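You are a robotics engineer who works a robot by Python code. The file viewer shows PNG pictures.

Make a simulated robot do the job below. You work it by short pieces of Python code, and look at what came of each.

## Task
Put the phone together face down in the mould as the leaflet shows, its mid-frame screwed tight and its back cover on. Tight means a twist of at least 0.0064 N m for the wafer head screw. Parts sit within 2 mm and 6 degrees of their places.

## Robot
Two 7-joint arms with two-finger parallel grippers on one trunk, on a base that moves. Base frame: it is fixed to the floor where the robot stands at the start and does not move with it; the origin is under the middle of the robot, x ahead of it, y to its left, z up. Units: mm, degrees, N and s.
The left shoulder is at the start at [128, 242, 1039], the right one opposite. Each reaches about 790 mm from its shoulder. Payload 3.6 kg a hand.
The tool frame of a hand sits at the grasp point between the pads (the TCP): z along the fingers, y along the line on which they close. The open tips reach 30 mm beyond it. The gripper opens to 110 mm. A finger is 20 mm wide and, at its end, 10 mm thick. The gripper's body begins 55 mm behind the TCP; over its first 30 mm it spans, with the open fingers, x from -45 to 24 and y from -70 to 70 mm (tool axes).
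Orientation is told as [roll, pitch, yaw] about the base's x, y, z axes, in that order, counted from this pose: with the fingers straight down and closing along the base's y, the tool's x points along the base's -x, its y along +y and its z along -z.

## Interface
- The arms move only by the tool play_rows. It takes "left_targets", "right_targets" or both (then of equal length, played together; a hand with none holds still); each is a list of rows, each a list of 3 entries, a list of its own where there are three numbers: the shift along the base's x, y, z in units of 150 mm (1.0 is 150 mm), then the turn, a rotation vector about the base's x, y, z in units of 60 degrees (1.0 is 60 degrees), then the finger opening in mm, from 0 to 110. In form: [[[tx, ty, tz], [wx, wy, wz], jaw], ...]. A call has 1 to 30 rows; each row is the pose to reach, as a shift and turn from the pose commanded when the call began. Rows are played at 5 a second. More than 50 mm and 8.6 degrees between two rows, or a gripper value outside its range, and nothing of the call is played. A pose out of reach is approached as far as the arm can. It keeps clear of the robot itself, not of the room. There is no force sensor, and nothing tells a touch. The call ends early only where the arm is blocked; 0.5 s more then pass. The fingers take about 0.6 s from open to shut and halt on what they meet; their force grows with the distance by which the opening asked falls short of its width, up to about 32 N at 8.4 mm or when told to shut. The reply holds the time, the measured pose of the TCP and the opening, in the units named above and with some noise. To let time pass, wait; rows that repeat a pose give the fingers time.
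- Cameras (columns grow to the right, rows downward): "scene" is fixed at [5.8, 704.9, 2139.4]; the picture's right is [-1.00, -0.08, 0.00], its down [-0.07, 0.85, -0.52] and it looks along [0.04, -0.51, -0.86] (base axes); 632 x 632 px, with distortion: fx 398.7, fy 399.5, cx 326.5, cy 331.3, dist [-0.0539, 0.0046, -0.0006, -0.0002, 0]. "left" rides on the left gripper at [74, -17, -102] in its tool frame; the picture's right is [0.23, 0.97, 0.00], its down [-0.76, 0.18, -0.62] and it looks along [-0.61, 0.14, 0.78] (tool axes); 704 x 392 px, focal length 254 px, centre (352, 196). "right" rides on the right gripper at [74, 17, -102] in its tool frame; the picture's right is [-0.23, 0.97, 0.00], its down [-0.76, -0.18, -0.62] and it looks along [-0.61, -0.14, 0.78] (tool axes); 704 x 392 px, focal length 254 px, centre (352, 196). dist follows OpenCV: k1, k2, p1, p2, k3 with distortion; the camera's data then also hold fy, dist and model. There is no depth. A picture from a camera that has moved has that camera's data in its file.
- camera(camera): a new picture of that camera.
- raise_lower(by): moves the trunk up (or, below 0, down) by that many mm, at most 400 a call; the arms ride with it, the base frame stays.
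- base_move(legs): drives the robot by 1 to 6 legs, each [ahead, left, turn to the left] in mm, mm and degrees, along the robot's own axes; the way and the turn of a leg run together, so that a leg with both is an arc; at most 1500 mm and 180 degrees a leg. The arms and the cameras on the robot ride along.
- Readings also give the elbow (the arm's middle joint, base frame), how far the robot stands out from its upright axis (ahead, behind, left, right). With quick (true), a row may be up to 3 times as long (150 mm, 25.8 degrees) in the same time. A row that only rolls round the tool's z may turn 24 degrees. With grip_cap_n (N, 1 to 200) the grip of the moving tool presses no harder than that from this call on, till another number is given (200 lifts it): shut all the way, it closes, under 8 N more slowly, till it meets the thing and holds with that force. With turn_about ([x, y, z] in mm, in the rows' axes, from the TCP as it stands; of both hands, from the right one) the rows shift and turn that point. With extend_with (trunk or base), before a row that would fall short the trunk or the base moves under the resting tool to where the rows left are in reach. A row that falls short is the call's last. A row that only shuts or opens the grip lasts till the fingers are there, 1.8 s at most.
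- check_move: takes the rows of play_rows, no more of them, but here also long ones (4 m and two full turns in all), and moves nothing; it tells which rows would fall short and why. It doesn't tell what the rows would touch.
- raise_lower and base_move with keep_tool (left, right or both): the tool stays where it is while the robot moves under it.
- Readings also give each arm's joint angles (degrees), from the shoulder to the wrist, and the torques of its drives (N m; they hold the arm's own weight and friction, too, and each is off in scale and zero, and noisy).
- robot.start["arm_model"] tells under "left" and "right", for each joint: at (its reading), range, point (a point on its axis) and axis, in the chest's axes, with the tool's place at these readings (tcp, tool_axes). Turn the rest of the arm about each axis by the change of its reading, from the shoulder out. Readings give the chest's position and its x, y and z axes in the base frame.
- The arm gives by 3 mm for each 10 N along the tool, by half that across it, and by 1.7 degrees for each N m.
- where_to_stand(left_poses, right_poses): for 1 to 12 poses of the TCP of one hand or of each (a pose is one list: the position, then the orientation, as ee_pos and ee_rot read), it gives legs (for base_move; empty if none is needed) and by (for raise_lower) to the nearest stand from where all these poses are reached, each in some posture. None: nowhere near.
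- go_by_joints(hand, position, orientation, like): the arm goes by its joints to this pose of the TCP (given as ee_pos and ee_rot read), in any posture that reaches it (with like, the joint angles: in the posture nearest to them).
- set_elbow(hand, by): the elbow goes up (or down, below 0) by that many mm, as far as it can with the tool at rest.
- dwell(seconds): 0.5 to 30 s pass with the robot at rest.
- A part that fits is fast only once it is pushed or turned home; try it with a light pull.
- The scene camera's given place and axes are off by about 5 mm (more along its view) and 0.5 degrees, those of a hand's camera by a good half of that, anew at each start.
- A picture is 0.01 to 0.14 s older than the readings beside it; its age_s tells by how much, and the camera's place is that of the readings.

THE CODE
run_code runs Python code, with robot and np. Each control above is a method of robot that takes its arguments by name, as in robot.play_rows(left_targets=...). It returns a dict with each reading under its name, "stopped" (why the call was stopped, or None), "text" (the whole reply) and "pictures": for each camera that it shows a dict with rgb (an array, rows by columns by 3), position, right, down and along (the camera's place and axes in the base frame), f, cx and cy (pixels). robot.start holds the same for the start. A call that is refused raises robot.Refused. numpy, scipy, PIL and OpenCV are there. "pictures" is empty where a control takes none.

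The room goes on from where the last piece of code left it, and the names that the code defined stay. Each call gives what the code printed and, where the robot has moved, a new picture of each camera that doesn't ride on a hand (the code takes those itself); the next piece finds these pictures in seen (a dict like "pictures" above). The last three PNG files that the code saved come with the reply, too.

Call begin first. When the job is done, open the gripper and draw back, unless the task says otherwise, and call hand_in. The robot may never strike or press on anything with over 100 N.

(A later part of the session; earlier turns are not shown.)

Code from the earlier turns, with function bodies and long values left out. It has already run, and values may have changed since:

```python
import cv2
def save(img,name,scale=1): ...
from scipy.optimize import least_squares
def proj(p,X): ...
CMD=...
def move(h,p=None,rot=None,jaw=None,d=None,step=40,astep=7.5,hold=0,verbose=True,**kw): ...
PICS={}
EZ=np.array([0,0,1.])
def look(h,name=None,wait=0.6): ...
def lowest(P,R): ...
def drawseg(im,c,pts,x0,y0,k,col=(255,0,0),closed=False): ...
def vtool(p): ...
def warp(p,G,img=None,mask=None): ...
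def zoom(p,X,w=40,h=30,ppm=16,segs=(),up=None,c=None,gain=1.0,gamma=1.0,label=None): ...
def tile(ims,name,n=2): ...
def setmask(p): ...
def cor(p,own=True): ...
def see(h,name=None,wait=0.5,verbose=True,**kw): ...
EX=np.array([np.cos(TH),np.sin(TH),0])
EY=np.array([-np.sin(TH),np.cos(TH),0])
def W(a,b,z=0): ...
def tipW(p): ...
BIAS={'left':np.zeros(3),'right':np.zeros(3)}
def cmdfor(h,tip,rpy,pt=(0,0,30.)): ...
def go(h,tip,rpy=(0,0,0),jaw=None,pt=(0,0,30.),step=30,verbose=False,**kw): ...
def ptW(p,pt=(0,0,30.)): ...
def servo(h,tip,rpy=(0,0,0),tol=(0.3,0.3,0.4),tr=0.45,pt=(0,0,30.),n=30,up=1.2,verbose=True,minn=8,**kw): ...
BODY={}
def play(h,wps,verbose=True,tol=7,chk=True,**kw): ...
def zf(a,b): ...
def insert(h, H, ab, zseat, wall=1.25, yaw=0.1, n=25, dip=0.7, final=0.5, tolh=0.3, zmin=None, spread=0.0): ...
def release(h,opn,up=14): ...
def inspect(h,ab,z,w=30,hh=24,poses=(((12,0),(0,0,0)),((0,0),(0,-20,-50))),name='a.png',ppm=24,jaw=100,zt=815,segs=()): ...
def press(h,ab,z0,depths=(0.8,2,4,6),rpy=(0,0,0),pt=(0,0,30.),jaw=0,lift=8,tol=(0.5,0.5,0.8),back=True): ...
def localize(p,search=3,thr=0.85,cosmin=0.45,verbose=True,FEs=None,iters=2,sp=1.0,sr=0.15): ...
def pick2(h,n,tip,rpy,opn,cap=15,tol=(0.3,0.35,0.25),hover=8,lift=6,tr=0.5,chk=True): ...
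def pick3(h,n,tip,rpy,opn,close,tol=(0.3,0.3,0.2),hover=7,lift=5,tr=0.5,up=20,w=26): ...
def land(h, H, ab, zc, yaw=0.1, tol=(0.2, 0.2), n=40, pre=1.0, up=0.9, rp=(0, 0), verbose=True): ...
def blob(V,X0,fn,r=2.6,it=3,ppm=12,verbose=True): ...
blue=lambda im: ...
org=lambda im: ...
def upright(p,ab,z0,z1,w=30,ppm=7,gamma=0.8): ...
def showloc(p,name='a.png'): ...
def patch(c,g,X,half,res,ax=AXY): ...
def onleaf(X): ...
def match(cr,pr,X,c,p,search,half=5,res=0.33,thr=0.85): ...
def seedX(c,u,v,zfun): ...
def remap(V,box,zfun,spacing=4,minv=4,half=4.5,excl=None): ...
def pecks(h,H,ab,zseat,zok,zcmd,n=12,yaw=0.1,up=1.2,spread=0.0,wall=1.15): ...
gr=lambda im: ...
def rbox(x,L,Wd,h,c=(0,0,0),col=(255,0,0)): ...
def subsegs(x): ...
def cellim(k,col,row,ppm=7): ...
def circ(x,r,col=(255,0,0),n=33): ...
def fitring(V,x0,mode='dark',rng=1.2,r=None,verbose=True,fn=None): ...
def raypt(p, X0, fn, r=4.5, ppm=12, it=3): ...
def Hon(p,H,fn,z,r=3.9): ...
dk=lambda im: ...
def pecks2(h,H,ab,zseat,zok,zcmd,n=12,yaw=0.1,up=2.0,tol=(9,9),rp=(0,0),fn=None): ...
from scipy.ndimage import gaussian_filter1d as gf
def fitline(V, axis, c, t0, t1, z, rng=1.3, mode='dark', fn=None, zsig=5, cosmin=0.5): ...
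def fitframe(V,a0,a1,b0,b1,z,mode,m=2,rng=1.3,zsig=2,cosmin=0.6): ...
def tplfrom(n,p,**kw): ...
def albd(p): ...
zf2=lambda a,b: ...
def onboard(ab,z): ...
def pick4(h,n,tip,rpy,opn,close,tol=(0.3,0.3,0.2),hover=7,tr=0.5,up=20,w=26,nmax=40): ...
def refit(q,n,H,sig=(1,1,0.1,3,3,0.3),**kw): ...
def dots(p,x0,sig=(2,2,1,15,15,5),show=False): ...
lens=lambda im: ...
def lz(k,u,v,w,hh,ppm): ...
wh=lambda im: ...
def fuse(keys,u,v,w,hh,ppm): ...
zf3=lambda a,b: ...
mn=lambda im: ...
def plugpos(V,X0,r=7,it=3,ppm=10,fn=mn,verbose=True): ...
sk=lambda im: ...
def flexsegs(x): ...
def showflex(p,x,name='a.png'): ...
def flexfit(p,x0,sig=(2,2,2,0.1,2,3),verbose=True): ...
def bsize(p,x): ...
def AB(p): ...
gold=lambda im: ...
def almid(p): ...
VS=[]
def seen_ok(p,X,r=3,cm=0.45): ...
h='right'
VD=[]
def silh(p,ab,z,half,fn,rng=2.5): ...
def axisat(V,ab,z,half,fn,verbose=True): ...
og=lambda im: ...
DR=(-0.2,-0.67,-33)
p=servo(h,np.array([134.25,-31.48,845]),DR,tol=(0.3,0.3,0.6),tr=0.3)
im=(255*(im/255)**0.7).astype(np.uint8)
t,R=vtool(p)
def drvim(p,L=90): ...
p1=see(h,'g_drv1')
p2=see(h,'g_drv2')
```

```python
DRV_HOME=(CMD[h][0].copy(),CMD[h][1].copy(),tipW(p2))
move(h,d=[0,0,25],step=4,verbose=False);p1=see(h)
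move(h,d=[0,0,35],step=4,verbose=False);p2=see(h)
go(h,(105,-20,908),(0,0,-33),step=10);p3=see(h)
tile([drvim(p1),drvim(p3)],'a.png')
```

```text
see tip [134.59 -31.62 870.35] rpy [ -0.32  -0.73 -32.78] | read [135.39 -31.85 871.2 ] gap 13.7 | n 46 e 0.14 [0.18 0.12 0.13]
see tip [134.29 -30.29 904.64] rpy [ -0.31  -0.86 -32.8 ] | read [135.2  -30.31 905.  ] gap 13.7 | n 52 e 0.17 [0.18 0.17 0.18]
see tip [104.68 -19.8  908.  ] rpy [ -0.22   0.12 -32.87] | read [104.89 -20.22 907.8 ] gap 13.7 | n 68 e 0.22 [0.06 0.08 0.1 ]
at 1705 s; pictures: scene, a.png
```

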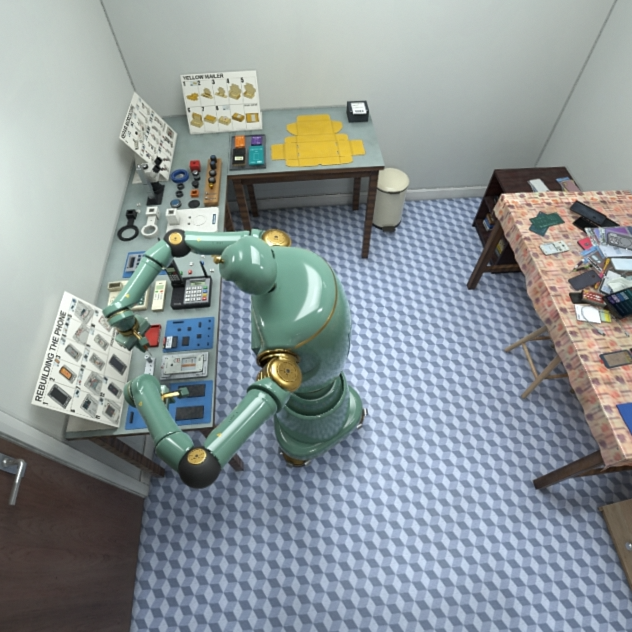

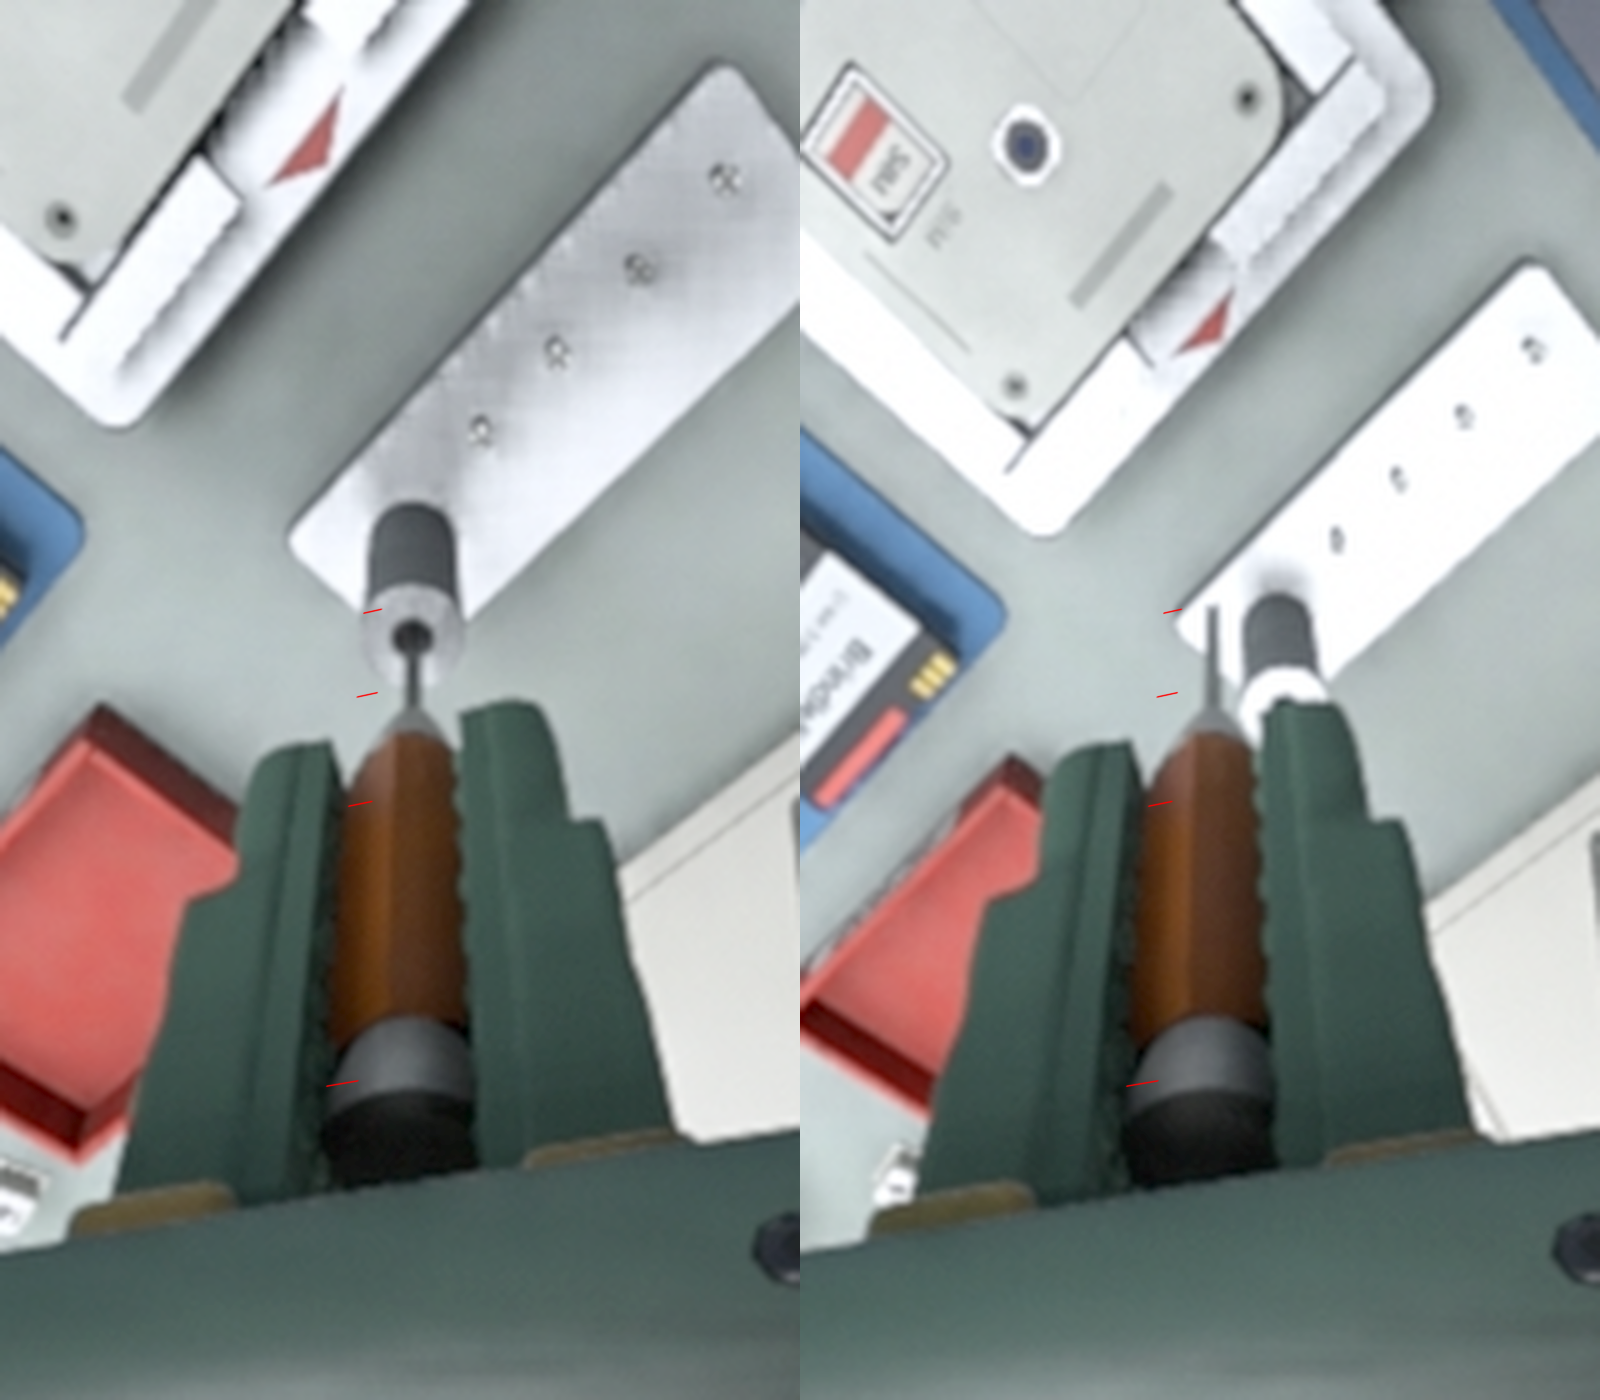

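```python
BIT=np.array([0,0,88.5])
go('right',(100,10,842),(0,0,0),pt=BIT,step=12)
LO=((100,95,838),(0,-48,-90))
P,R=cmdfor('left',*LO);print(lowest(P,R))
go('left',(60,190,900),(0,-20,-60),jaw=100)
go('left',(100,130,860),LO[1],jaw=100,step=20)
go('left',*LO,jaw=100,step=12)
pl=see('left');pr=see('right')
save(np.vstack([pl['rgb'][:280][::-1,::-1],pr['rgb'][:280][::-1,::-1]]),'a.png',2)
save(upright(pl,(100,10),832,892,w=24,ppm=20),'b.png')
```

```text
829.6289023664104
see tip [ 99.48  93.34 838.21] rpy [ -0.32 -48.61 -89.37] | read [ 98.8   93.9  838.16] gap 99.8 | n 7 e 0.07 [0.27 0.36 0.26]
see tip [ 99.88  10.14 900.49] rpy [-0.21 -0.11 -0.04] | read [ 99.66   9.61 900.8 ] gap 13.6 | n 59 e 0.15 [0.13 0.16 0.1 ]
at 1713 s; pictures: scene, a.png, b.png
```

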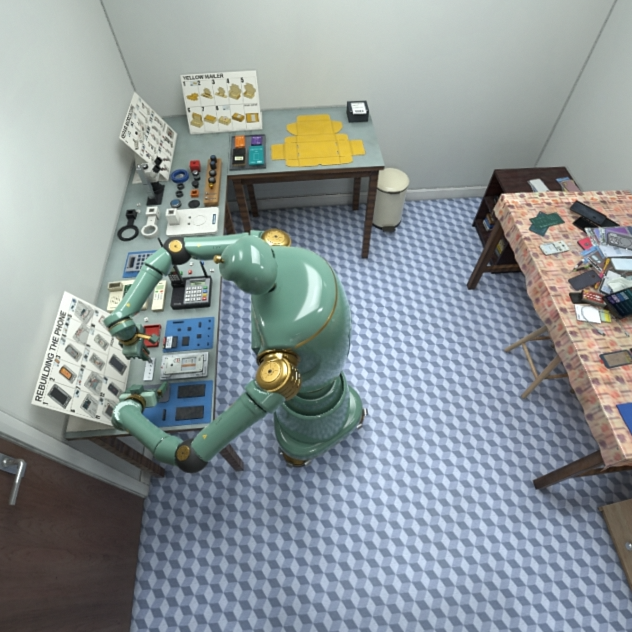

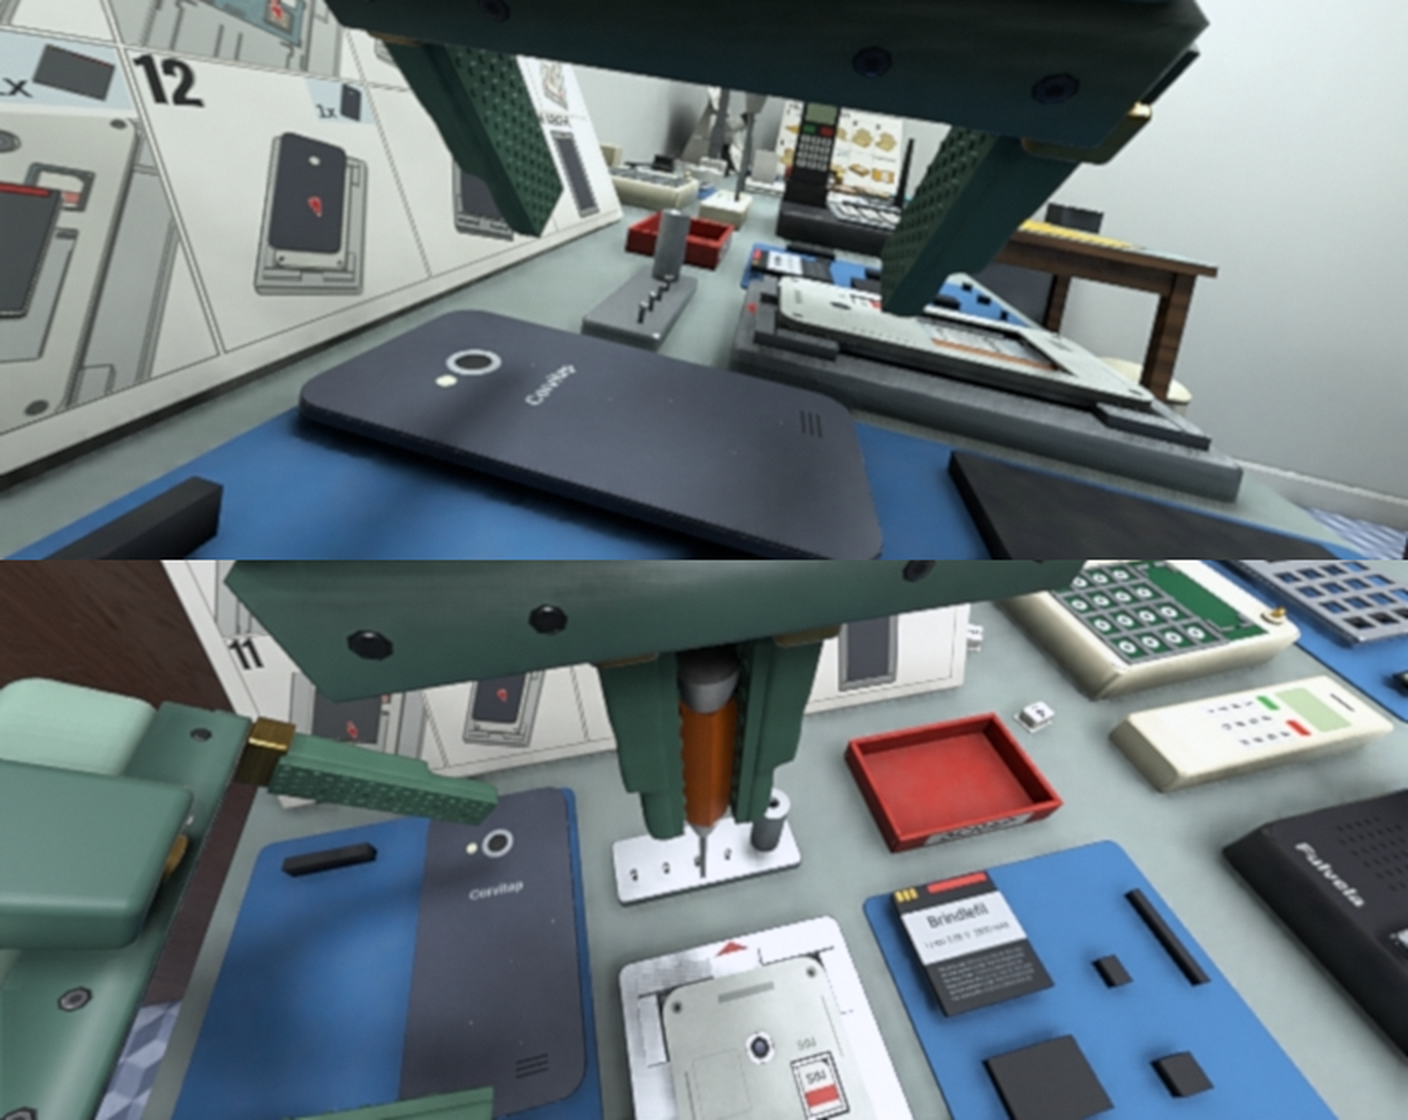

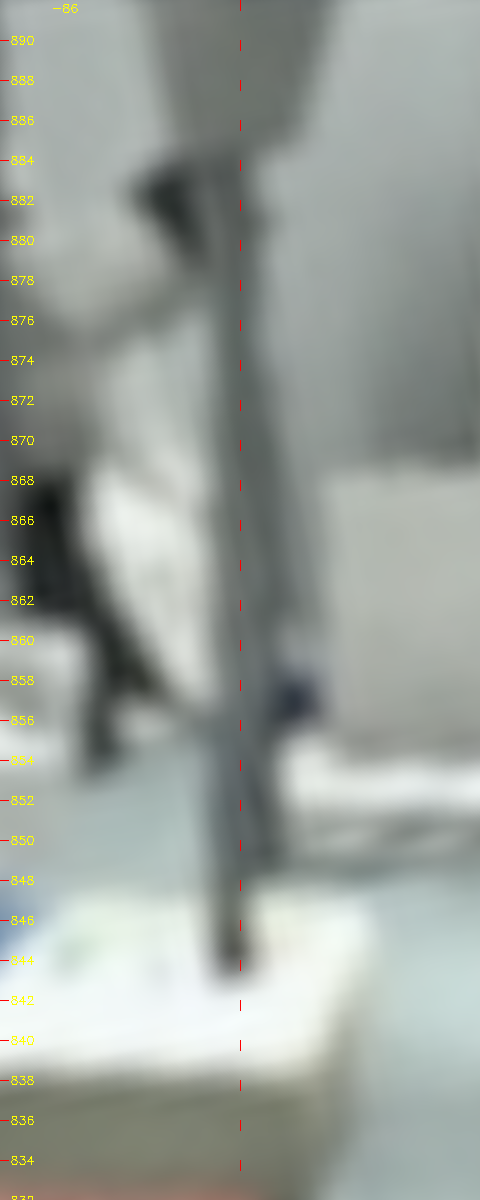

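```python
BIT=np.array([0,0,87.5]);h='right'
CAL=[]
go(h,(103,10,800),(0,0,0),pt=BIT,step=12)
for yw in range(0,-316,-45):
    go(h,(103,10,800),(0,0,yw),pt=BIT)
    pr=see(h);pl2=look('left');CAL.append((yw,pr,pl2));print(pr['q'])
pl=see('left')
for c in CAL: c[2]['vis']=pl['vis']
tile([upright(c[2],(103,10),794,834,w=9,ppm=20) for c in CAL],'b.png',8)
```

```text
see tip [103.16  10.75 857.44] rpy [-0.13 -0.01 -0.01] | read [103.93  10.78 857.7 ] gap 13.6 | n 57 e 0.19 [0.15 0.12 0.1 ]
[ 106.9   -1.3 -116.    58.9  -95.1   84.7 -148.8]
see tip [103.24  10.24 857.25] rpy [  0.08  -0.03 -44.76] | read [103.63   9.03 856.3 ] gap 13.6 | n 62 e 0.27 [0.04 0.06 0.07]
[ 106.5   -0.8 -115.1   59.2  -96.3   85.1 -104. ]
see tip [103.55   9.3  857.33] rpy [  0.03  -0.13 -89.9 ] | read [103.77   8.09 856.8 ] gap 13.6 | n 22 e 0.27 [0.11 0.12 0.15]
[ 106.1   -0.6 -114.2   59.3  -97.6   85.9  -59.1]
see tip [104.55   9.64 857.1 ] rpy [   0.16   -0.37 -134.78] | read [104.43   9.24 857.1 ] gap 13.6 | n 17 e 0.13 [0.28 0.2  0.24]
[ 105.5   -0.6 -113.1   58.7  -99.1   87.1  -14.8]
see tip [102.99  10.39 857.85] rpy [   0.16    0.06 -179.74] | read [102.49   8.96 857.1 ] gap 13.6 | n 45 e 0.16 [0.08 0.06 0.06]
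[ 104.7   -0.2 -111.5   59.  -100.9   88.    30.3]
see tip [103.19   9.41 857.75] rpy [ -0.01   0.16 135.12] | read [103.67   9.43 857.8 ] gap 13.6 | n 27 e 0.18 [0.1  0.19 0.15]
[ 103.8    0.3 -109.7   59.2 -103.2   89.2   75.2]
see tip [103.41   9.63 857.37] rpy [ 0.1   0.04 90.05] | read [104.79  10.83 857.7 ] gap 13.6 | n 15 e 0.14 [0.36 0.16 0.1 ]
[ 102.7    0.6 -107.6   58.8 -105.8   90.9  119.5]
see tip [103.39   9.34 857.77] rpy [ 0.06  0.35 45.29] | read [104.49  10.57 857.8 ] gap 13.6 | n 19 e 0.39 [0.12 0.12 0.26]
[ 101.4    1.1 -105.    59.  -109.1   92.7  163.9]
see tip [ 99.5   93.46 838.28] rpy [ -0.32 -48.61 -89.37] | read [ 98.82  94.   838.26] gap 99.8 | n 7 e 0.09 [0.27 0.37 0.26]
at 1735 s; pictures: scene, b.png
```

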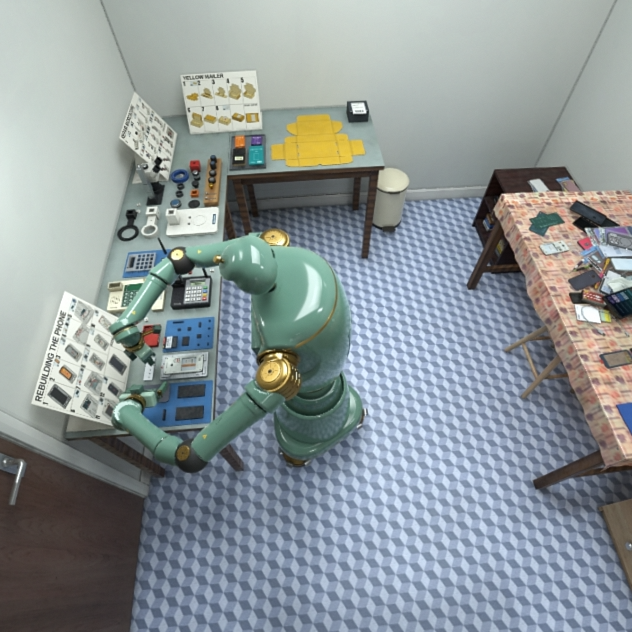

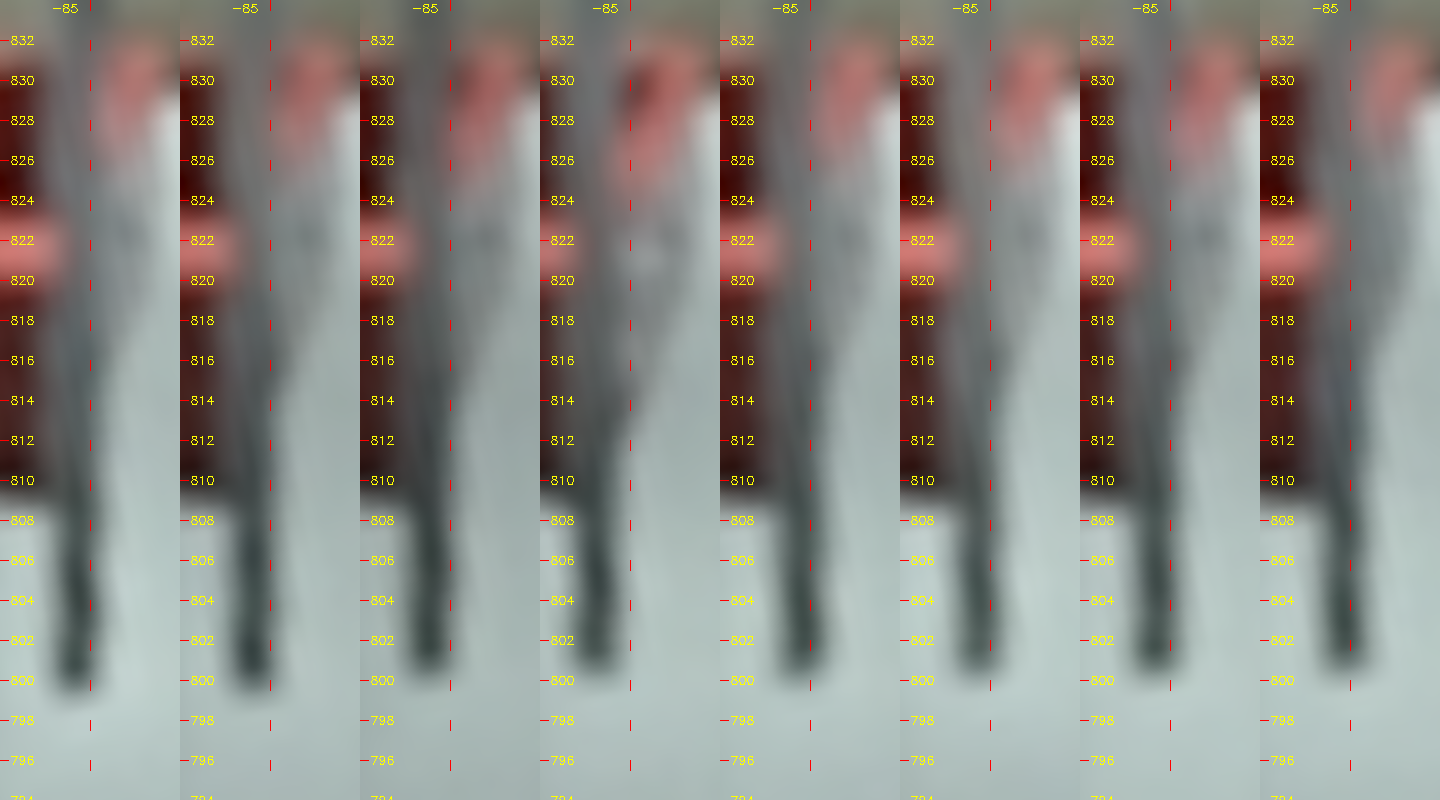

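```python
def shankline(p,ab,z0,z1):
    c=cor(p);X=W(*ab,0);d=X-c['position'];d[2]=0;d/=np.linalg.norm(d);r=np.cross(d,EZ)
    s_=np.arange(-4,4,0.05);zz=np.arange(z0,z1,0.25);G=X[None,None]+s_[None,:,None]*r+zz[:,None,None]*EZ
    g=warp(p,G)[0].mean(-1).mean(0);bg=np.linspace(g[:8].mean(),g[-8:].mean(),len(g));w=np.clip(bg-g-0.3*(bg-g).max(),0,None)
    s0=(w*s_).sum()/w.sum()
    zz=np.arange(z0-7,z1,0.05);g=warp(p,(X+s0*r)[None,None]+zz[:,None,None]*EZ)[0].mean(-1)[:,0]
    ze=zz[np.argmax(g<(g[:15].mean()+g[-40:].mean())/2)]
    return X+s0*r,r,ze
def fitbit():
    A=[];y=[];Z=[]
    for yw,pr,pl2 in CAL:
        Xs,r,ze=shankline(pl2,(103.6,10),802,807);t,R=vtool(pr);q=t+R@[0,0,83]
        A.append([r@R[:,0],r@R[:,1],1]);y.append((Xs-q)@r);Z.append(ze-(t+R@BIT)[2])
    A=np.array(A);y=np.array(y);x=np.linalg.lstsq(A,y,rcond=None)[0]
    print('offset',x,'res',A@x-y,'dz',np.array(Z));return x
fitbit()
# own camera: ray of the tip
for yw,pr,_ in CAL[:8]:
    t,R=vtool(pr);s_=np.arange(-4,4,0.05);zz=np.arange(74,82,0.25)
    G=t+s_[None,:,None]*R[:,1]+zz[:,None,None]*R[:,2];g=warp(pr,G)[0].mean(-1).mean(0);bg=np.linspace(g[:8].mean(),g[-8:].mean(),len(g));w=np.clip(bg-g-0.3*(bg-g).max(),0,None)
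    print(yw,'y %.2f'%((w*s_).sum()/w.sum()),end='; ')
```

```text
offset [-0.02  0.07 -0.37] res [-0.04  0.05  0.05 -0.06 -0.02  0.02  0.07 -0.07] dz [-0.44 -0.15  0.52  0.9  -0.1   0.2   0.53  0.23]
0 y 0.19; -45 y 0.07; -90 y 0.03; -135 y -2.68; -180 y 3.02; -225 y -0.14; -270 y 2.75; -315 y 0.85;
at 1735 s; pictures: none, as the robot has not moved
```

```python
BIT=np.array([-0.02,0.07,87.4])
go('left',(105,115,840),LO[1],jaw=100,step=12)
go(h,(103,10,815),(0,0,-315),pt=BIT)
VW=[c[1] for c in CAL]
for ab,yw in[((40,0),-270),((-40,0),-225),((-60,-10),-180),((30,-20),-180),((50,-20),-135),((-50,-20),-135),((-60,-20),-90),((50,-20),-90),((55,10),-45),((-55,10),-45),((-65,0),0),((-20,0),0),((65,0),0),((128,20),0),((128,20),-45)]:
    go(h,(*ab,815),(0,0,yw),pt=BIT);VW.append(see(h,verbose=False))
print([p['loc'][0] for p in VW])
zf4=lambda a,b:(803.1 if abs(a)<72 and abs(b)<35 and not(abs(a+19)<27 and abs(b)<26) else (797.2 if abs(a)<72 and abs(b)<35 else (795 if abs(a)<88 and abs(b)<51 else 787)))
for p in VW:
    t,R=vtool(p);m=p['mask'].copy();cv2.line(m,tuple(np.int32(proj(cor(p),t+R@[0,0,92]))),tuple(np.int32(proj(cor(p),t+R@[0,0,0]))),0,14);p['mask']=m
remap(VW,(-115,215,-260,240),zf4,excl=lambda a,b:(122<a<136 and -15<b<44) or (abs(abs(a)-65)<6 and abs(abs(b)-29)<6) or (40<a<200 and 60<b<150) or (33<a<95 and -137<b<-77))
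```

```text
[57, 62, 22, 17, 45, 27, 15, 19, 22, 27, 42, 45, 40, 50, 62, 36, 51, 51, 29, 53, 60, 57, 59]
BA2 feats 294 new 146 obs 2055 med 0.153 90% 0.57
BA2 feats 283 new 135 obs 2089 med 0.152 90% 0.53
added 98 dropped 11
at 1765 s; pictures: scene
```

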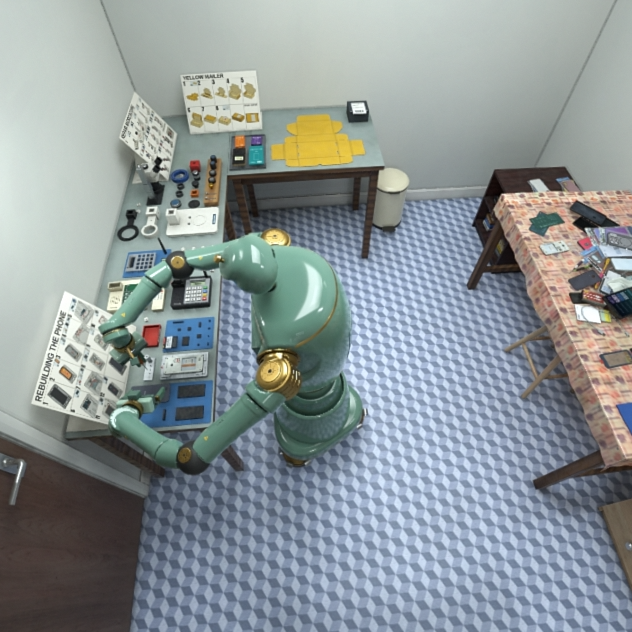

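```python
for p in VW+VS: localize(p,verbose=False)
print([p['loc'][0] for p in VW],[p['loc'][0] for p in VS])
fitbit()
HOLE={}
for k,(a,b) in dict(TL=(64.9,28.9),TR=(64.9,-29.1),BL=(-65,28.7),BR=(-65,-29.2)).items():
    Vb=[p for p in VW+VS if seen_ok(p,W(a,b,803),cm=0.6) and np.linalg.norm(cor(p)['position']-W(a,b,803))<260]
    r=fitring(Vb,[a,b,803.1,2.2],mode='edge',rng=0.7)
    Vc=[p for p in Vb if seen_ok(p,W(a,b,803),cm=0.88)]
    r2=blob(Vc,W(a,b,801.3),gold,r=1.4);HOLE[k]=r[:2]
def postfit(b0):
    Vb=[p for p in VW+VS+[PICS['g_mid0'],PICS['g_mid2'],PICS['g_drv0']] if seen_ok(p,W(128.7,b0,791)) and (lambda d:d[2]/np.linalg.norm(d)<0.94 and np.linalg.norm(d)<260)(cor(p)['position']-W(128.7,b0,791))]
    A=[];y=[]
    for p in Vb:
        c=cor(p);X=W(128.7,b0,0);d=X-c['position'];d[2]=0;d/=np.linalg.norm(d);r=np.cross(d,EZ)
        s_=np.arange(-3.5,3.5,0.05);G=X[None,None]+s_[None,:,None]*r+np.arange(787.5,790.6,0.25)[:,None,None]*EZ
        g=warp(p,G)[0].mean(-1).mean(0);bg=np.linspace(g[:8].mean(),g[-8:].mean(),len(g));w=np.clip(bg-g-0.3*(bg-g).max(),0,None)
        if (bg-g).max()<15: continue
        A.append([r@EX,r@EY]);y.append((w*s_).sum()/w.sum())
    A=np.array(A);y=np.array(y);x=least_squares(lambda x:(A@x-y)/0.1,[0,0],loss='cauchy').x
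    print(np.array([128.7,b0])+x,len(y),'res',np.round(A@x-y,2));return np.array([128.7,b0])+x
SCR=[postfit(b) for b in(-9.95,6.0,21.95,37.95)]
```

```text
[100, 129, 50, 31, 69, 66, 41, 28, 55, 47, 70, 77, 69, 92, 97, 71, 104, 71, 54, 90, 97, 91, 125] [42, 28, 63, 32, 75, 83, 57, 30, 21, 11, 76, 56]
offset [ 0.05  0.36 -0.18] res [ 0.19 -0.16 -0.05  0.04  0.13 -0.07 -0.12  0.04] dz [-0.59  0.24  0.55  0.66 -0.22 -0.12  0.15  0.85]
ring [ 64.58  28.78 803.74   2.05] z-FL 6.59 n 684 med 0.16 [0.01 0.01 0.02 0.01]
[ 64.51  28.86 802.18] res 0.28 14
ring [ 64.71 -29.06 803.48   2.06] z-FL 6.33 n 684 med 0.18 [0.01 0.01 0.03 0.01]
[ 64.65 -28.9  802.  ] res 0.25 11
ring [-65.29  28.6  803.24   2.07] z-FL 6.09 n 396 med 0.19 [0.01 0.01 0.02 0.01]
[-65.26  28.68 801.67] res 0.13 7
ring [-65.24 -29.32 803.4    2.12] z-FL 6.25 n 396 med 0.16 [0.01 0.02 0.02 0.01]
[-65.22 -29.29 801.55] res 0.2 6
[128.62  -9.88] 14 res [ 0.02 -0.36  0.74 -0.12 -0.24 -0.22 -0.09  0.2   0.07 -0.    0.1   0.01 -0.01 -0.01]
[128.72   6.08] 14 res [-0.11 -0.04  0.65 -0.06 -0.25  0.02  0.02  0.    0.1   0.01 -0.   -0.12  0.05 -0.01]
[128.75  22.04] 13 res [-0.07 -0.37 -0.05 -0.21 -0.06  0.05  0.13  0.03  0.05 -0.03  0.03  0.02 -0.02]
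[128.76  38.01] 14 res [ 0.18 -0.12 -0.37 -0.2  -0.01 -0.03  0.1   0.13  0.04 -0.06 -0.08  0.03  0.01 -0.02]
at 1765 s; pictures: none, as the robot has not moved
```

```python
BIT=np.array([0,0.15,87.4])
def bitW(p): return ptW(p,BIT)
def both(p,ab,z,name='a.png',zr=(-10,10)):
    pl=look('left');
    if LVIS.get('cmd') is not None and np.allclose(LVIS['cmd'],CMD['left'][0]): pl['vis']=LVIS['vis']
    else:
        setmask(pl);localize(pl,verbose=False,cosmin=0.25)
        if 'vis' in pl: LVIS.update(cmd=CMD['left'][0].copy(),vis=pl['vis'])
    tile([zoom(p,W(*ab,z),20,20,28,gamma=0.8),upright(pl,ab,z+zr[0],z+zr[1],w=20,ppm=28)],name);return pl
LVIS={}
S0=SCR[3]
go(h,(*S0,805),(0,0,0),pt=BIT)
p=servo(h,np.array([*S0,798.0]),(0,0,0),pt=BIT,tol=(0.3,0.3,0.5),tr=0.4)
pl=both(p,S0,795.5)
```

```text
servo right tries 9 ok True at [128.99  37.94 797.51] err [ 0.23 -0.06 -0.49] rot [-0.05 -0.17 -0.04] gap 13.2 n 90 sd [0.07 0.07 0.07]
at 1778 s; pictures: scene, a.png
```

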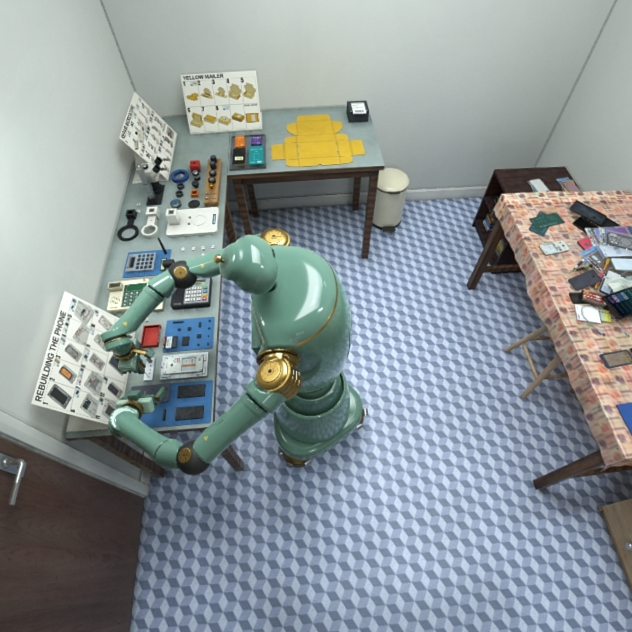

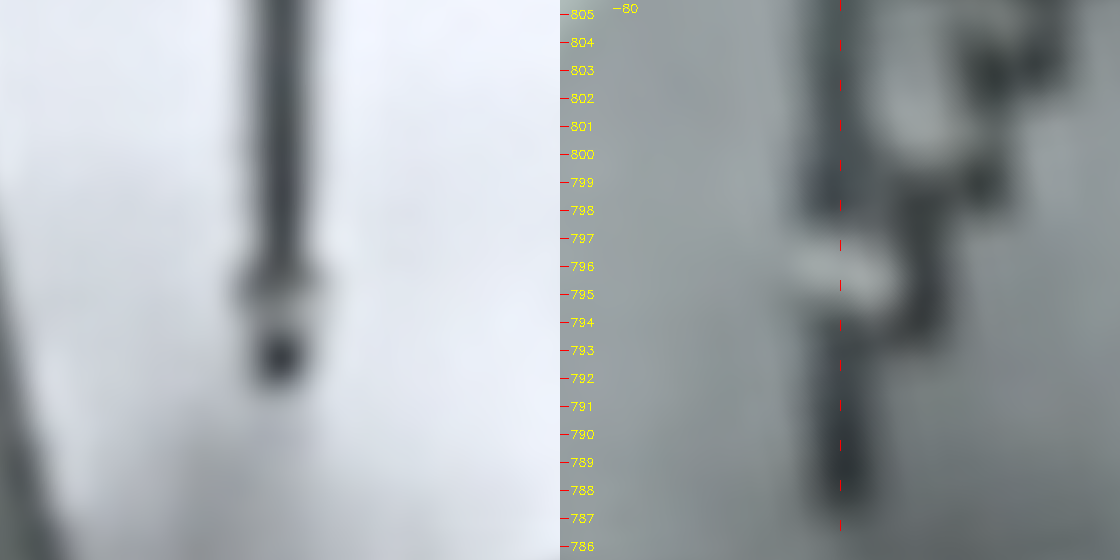

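```python
def bitpeck(ab,zc,yw=0,up=2.5,first=False):
    P,R=cmdfor(h,(*ab,zc),(0,0,yw),pt=BIT);j=CMD[h][2]
    play(h,([] if first else [(P+[0,0,up],R,j)]*2)+[(P+[0,0,up/2],R,j),(P,R,j)],verbose=False,chk=False)
    p=see(h,verbose=False);w=bitW(p);print('  bit off',w[:2]-ab,'z %.2f'%w[2],'cmd %.2f'%zc,'rpy',tipW(p)[1],'gap',p['gap'],'n',p['loc'][0])
    return p,w
p,w=bitpeck(S0,794.8,first=True)
pl=both(p,S0,795.5)
```

```text
bit off [-0.03  0.09] z 795.94 cmd 794.80 rpy [-0.11 -0.13 -0.03] gap 13.2 n 88
at 1779 s; pictures: scene, a.png
```

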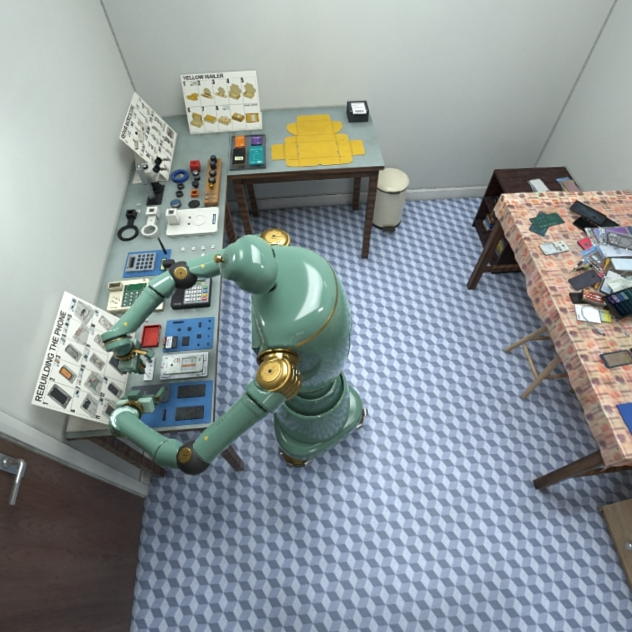

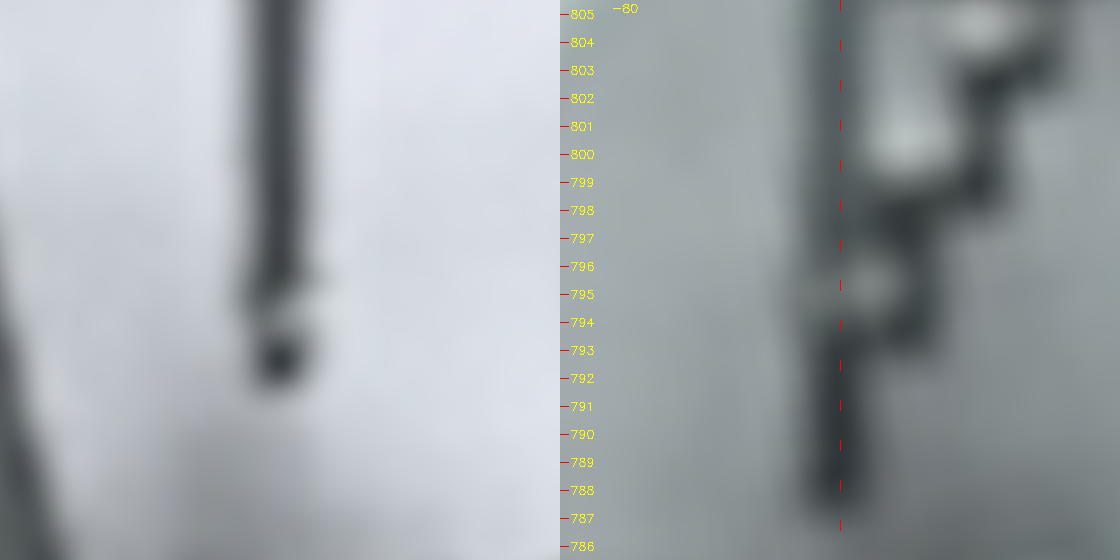

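```python
def turn(ab,zc,y0,y1,step=15,astep=5,verbose=True,zc1=None):
    out=[];n=max(1,int(round(abs(y1-y0)/step)));zc1=zc if zc1 is None else zc1
    for k in range(1,n+1):
        yw=y0+(y1-y0)*k/n;z=zc+(zc1-zc)*k/n
        P,R=cmdfor(h,(*ab,z),(0,0,yw),pt=BIT);move(h,p=P,rot=R,astep=astep,verbose=False,chk=False)
        p=see(h,verbose=False);w=bitW(p);out.append((yw,w,p))
        if verbose: print('  yaw %.0f'%yw,'off',w[:2]-ab,'z %.2f'%w[2],'cmd %.2f'%z,'rpy',tipW(p)[1],'gap',p['gap'],'n',p['loc'][0],'tau7',p['tau'][6])
    return out
o=turn(S0,794.6,0,-105)
p=o[-1][2];pl=both(p,S0,795.5)
```

```text
yaw -15 off [0.21 0.01] z 795.82 cmd 794.60 rpy [ -0.16  -0.19 -14.93] gap 13.2 n 93 tau7 0.02
  yaw -30 off [-0.3   0.04] z 795.72 cmd 794.60 rpy [  0.12  -0.18 -29.83] gap 13.2 n 92 tau7 0.03
  yaw -45 off [-0.23 -0.17] z 795.80 cmd 794.60 rpy [  0.23  -0.32 -44.88] gap 13.2 n 116 tau7 -0.01
  yaw -60 off [ 0.25 -0.05] z 795.86 cmd 794.60 rpy [  0.1   -0.18 -59.98] gap 13.2 n 107 tau7 -0.06
  yaw -75 off [ 0.65 -0.34] z 795.85 cmd 794.60 rpy [  0.03  -0.27 -74.78] gap 13.2 n 62 tau7 -0.04
  yaw -90 off [ 1.05 -0.03] z 795.92 cmd 794.60 rpy [  0.18   0.   -89.87] gap 13.2 n 50 tau7 -0.07
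  yaw -105 off [-0.27 -0.51] z 795.18 cmd 794.60 rpy [   0.07   -0.24 -104.92] gap 13.2 n 28 tau7 0.03
at 1791 s; pictures: scene, a.png
```

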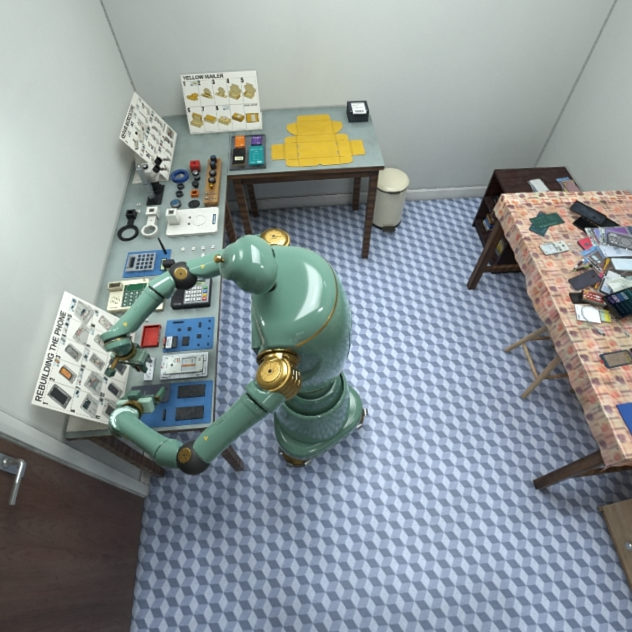

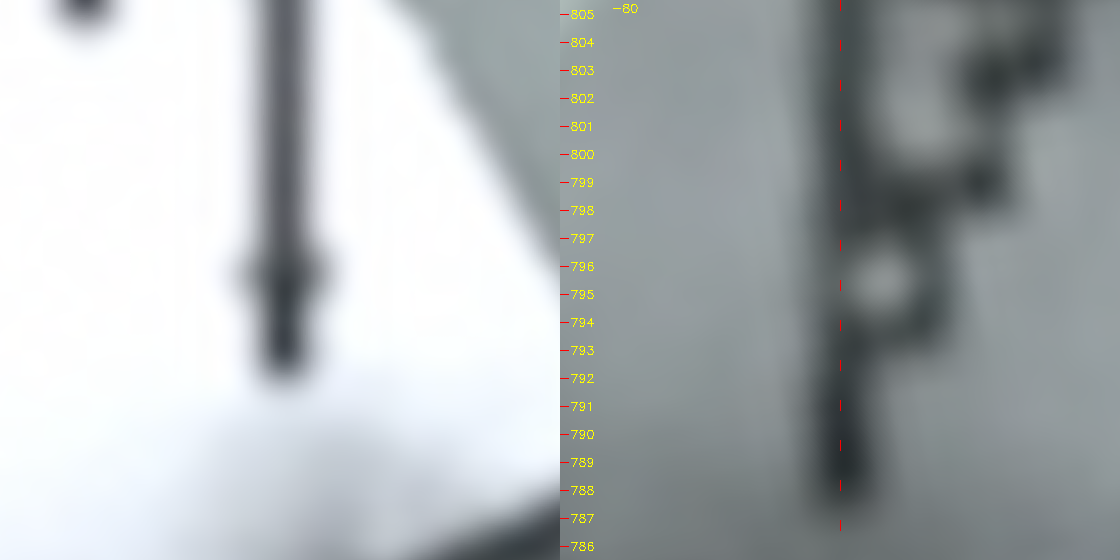

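```python
o=turn(S0,794.0,-105,-45,step=20)
p=o[-1][2];pl=both(p,S0,795.5,'b.png')
go(h,(*S0,803),(0,0,-45),pt=BIT,step=1.5);p=see(h);print(bitW(p))
pl=both(p,S0,798)
```

```text
yaw -85 off [ 0.47 -0.32] z 795.23 cmd 794.00 rpy [  0.15  -0.26 -84.95] gap 13.2 n 56 tau7 0.08
  yaw -65 off [ 0.48 -0.36] z 795.17 cmd 794.00 rpy [  0.06  -0.25 -64.81] gap 13.2 n 86 tau7 0.0
  yaw -45 off [ 0.34 -0.31] z 795.10 cmd 794.00 rpy [  0.02  -0.28 -45.14] gap 13.2 n 119 tau7 0.03
see tip [129.06  37.34 860.84] rpy [  0.05  -0.31 -45.19] | read [128.89  37.5  860.3 ] gap 13.2 | n 120 e 0.25 [0.06 0.04 0.06]
[129.43  37.27 803.44]
at 1799 s; pictures: scene, b.png, a.png
```

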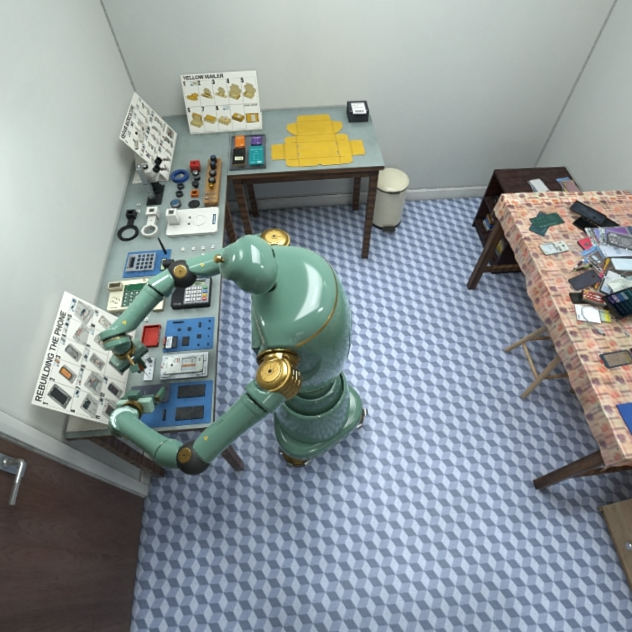

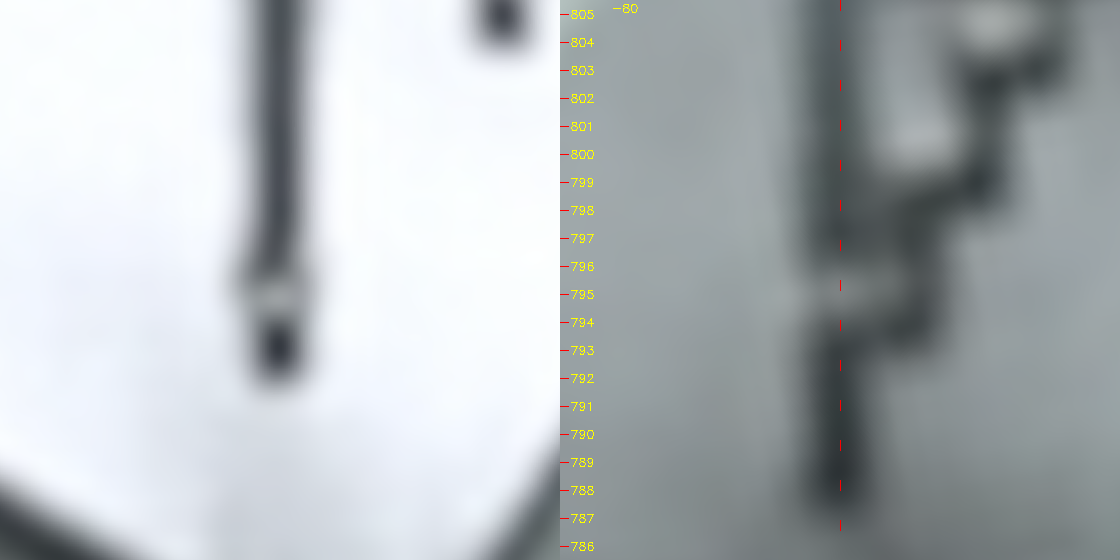

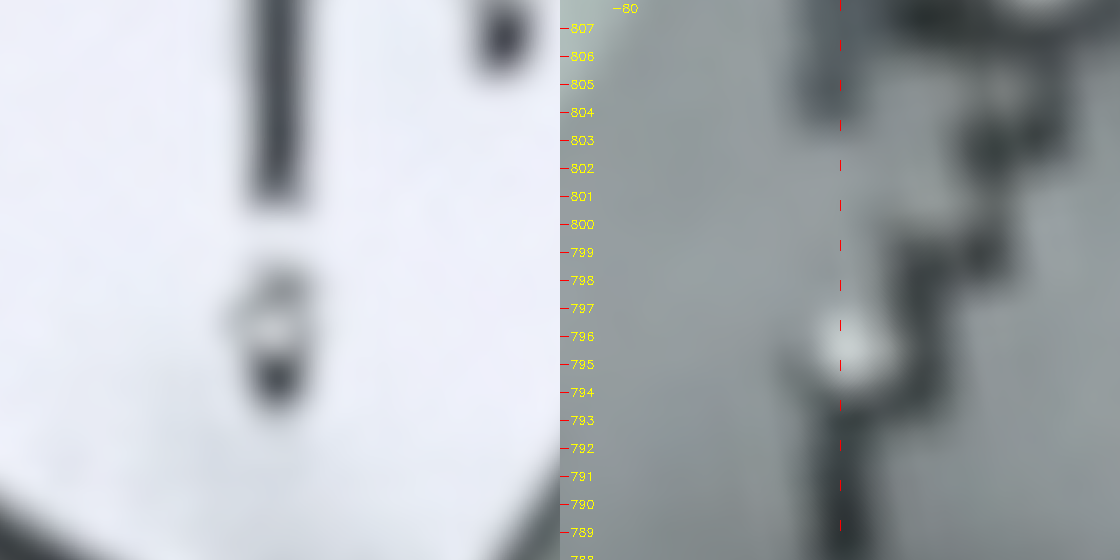

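```python
ims=[]
for k in range(4):
    for i in range(6):
        p,w=bitpeck(S0,794.6,yw=-45,up=2.2)
        if w[2]<795.45: break
        t,Rv=vtool(p);Pc,Rc=p['cmd'];e=W(*w)-W(*S0,w[2]);BIAS[h][:2]+=0.3*e[:2]
    robot.dwell(seconds=1.0)
    move(h,d=[0,0,4.2],step=0.3,verbose=False,chk=False);p=see(h,verbose=False);print('lifted',bitW(p)-[*S0,0])
    pl=look('left');pl['vis']=LVIS['vis'];ims.append(upright(pl,S0,786,806,w=12,ppm=28))
tile(ims,'a.png',4)
```

```text
bit off [ 0.41 -0.31] z 795.86 cmd 794.60 rpy [  0.04  -0.3  -45.17] gap 13.2 n 116
  bit off [0.46 0.06] z 795.81 cmd 794.60 rpy [  0.04  -0.29 -45.17] gap 13.2 n 116
  bit off [ 0.34 -0.54] z 795.88 cmd 794.60 rpy [  0.12  -0.39 -44.7 ] gap 13.2 n 119
  bit off [ 0.66 -0.03] z 795.89 cmd 794.60 rpy [  0.14  -0.41 -44.71] gap 13.2 n 120
  bit off [0.28 0.54] z 795.86 cmd 794.60 rpy [  0.15  -0.34 -44.71] gap 13.2 n 118
  bit off [-0.15  0.02] z 795.72 cmd 794.60 rpy [  0.12  -0.33 -44.72] gap 13.2 n 116
lifted [  0.87   0.01 799.04]
  bit off [-0.08  0.74] z 795.10 cmd 794.60 rpy [  0.1   -0.31 -44.71] gap 13.2 n 116
lifted [  0.32   0.18 799.2 ]
  bit off [ 0.01 -0.19] z 795.09 cmd 794.60 rpy [  0.12  -0.3  -44.71] gap 13.2 n 119
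lifted [ -0.04   0.02 799.05]
  bit off [0.06 0.46] z 795.85 cmd 794.60 rpy [  0.11  -0.33 -44.71] gap 13.2 n 119
  bit off [-0.47  0.02] z 795.90 cmd 794.60 rpy [  0.09  -0.29 -44.71] gap 13.2 n 117
  bit off [-0.41 -0.55] z 795.90 cmd 794.60 rpy [  0.09  -0.29 -44.71] gap 13.2 n 116
  bit off [ 0.24 -0.13] z 795.17 cmd 794.60 rpy [  0.09  -0.31 -44.71] gap 13.2 n 115
lifted [  0.05  -0.19 799.28]
at 1840 s; pictures: scene, a.png
```

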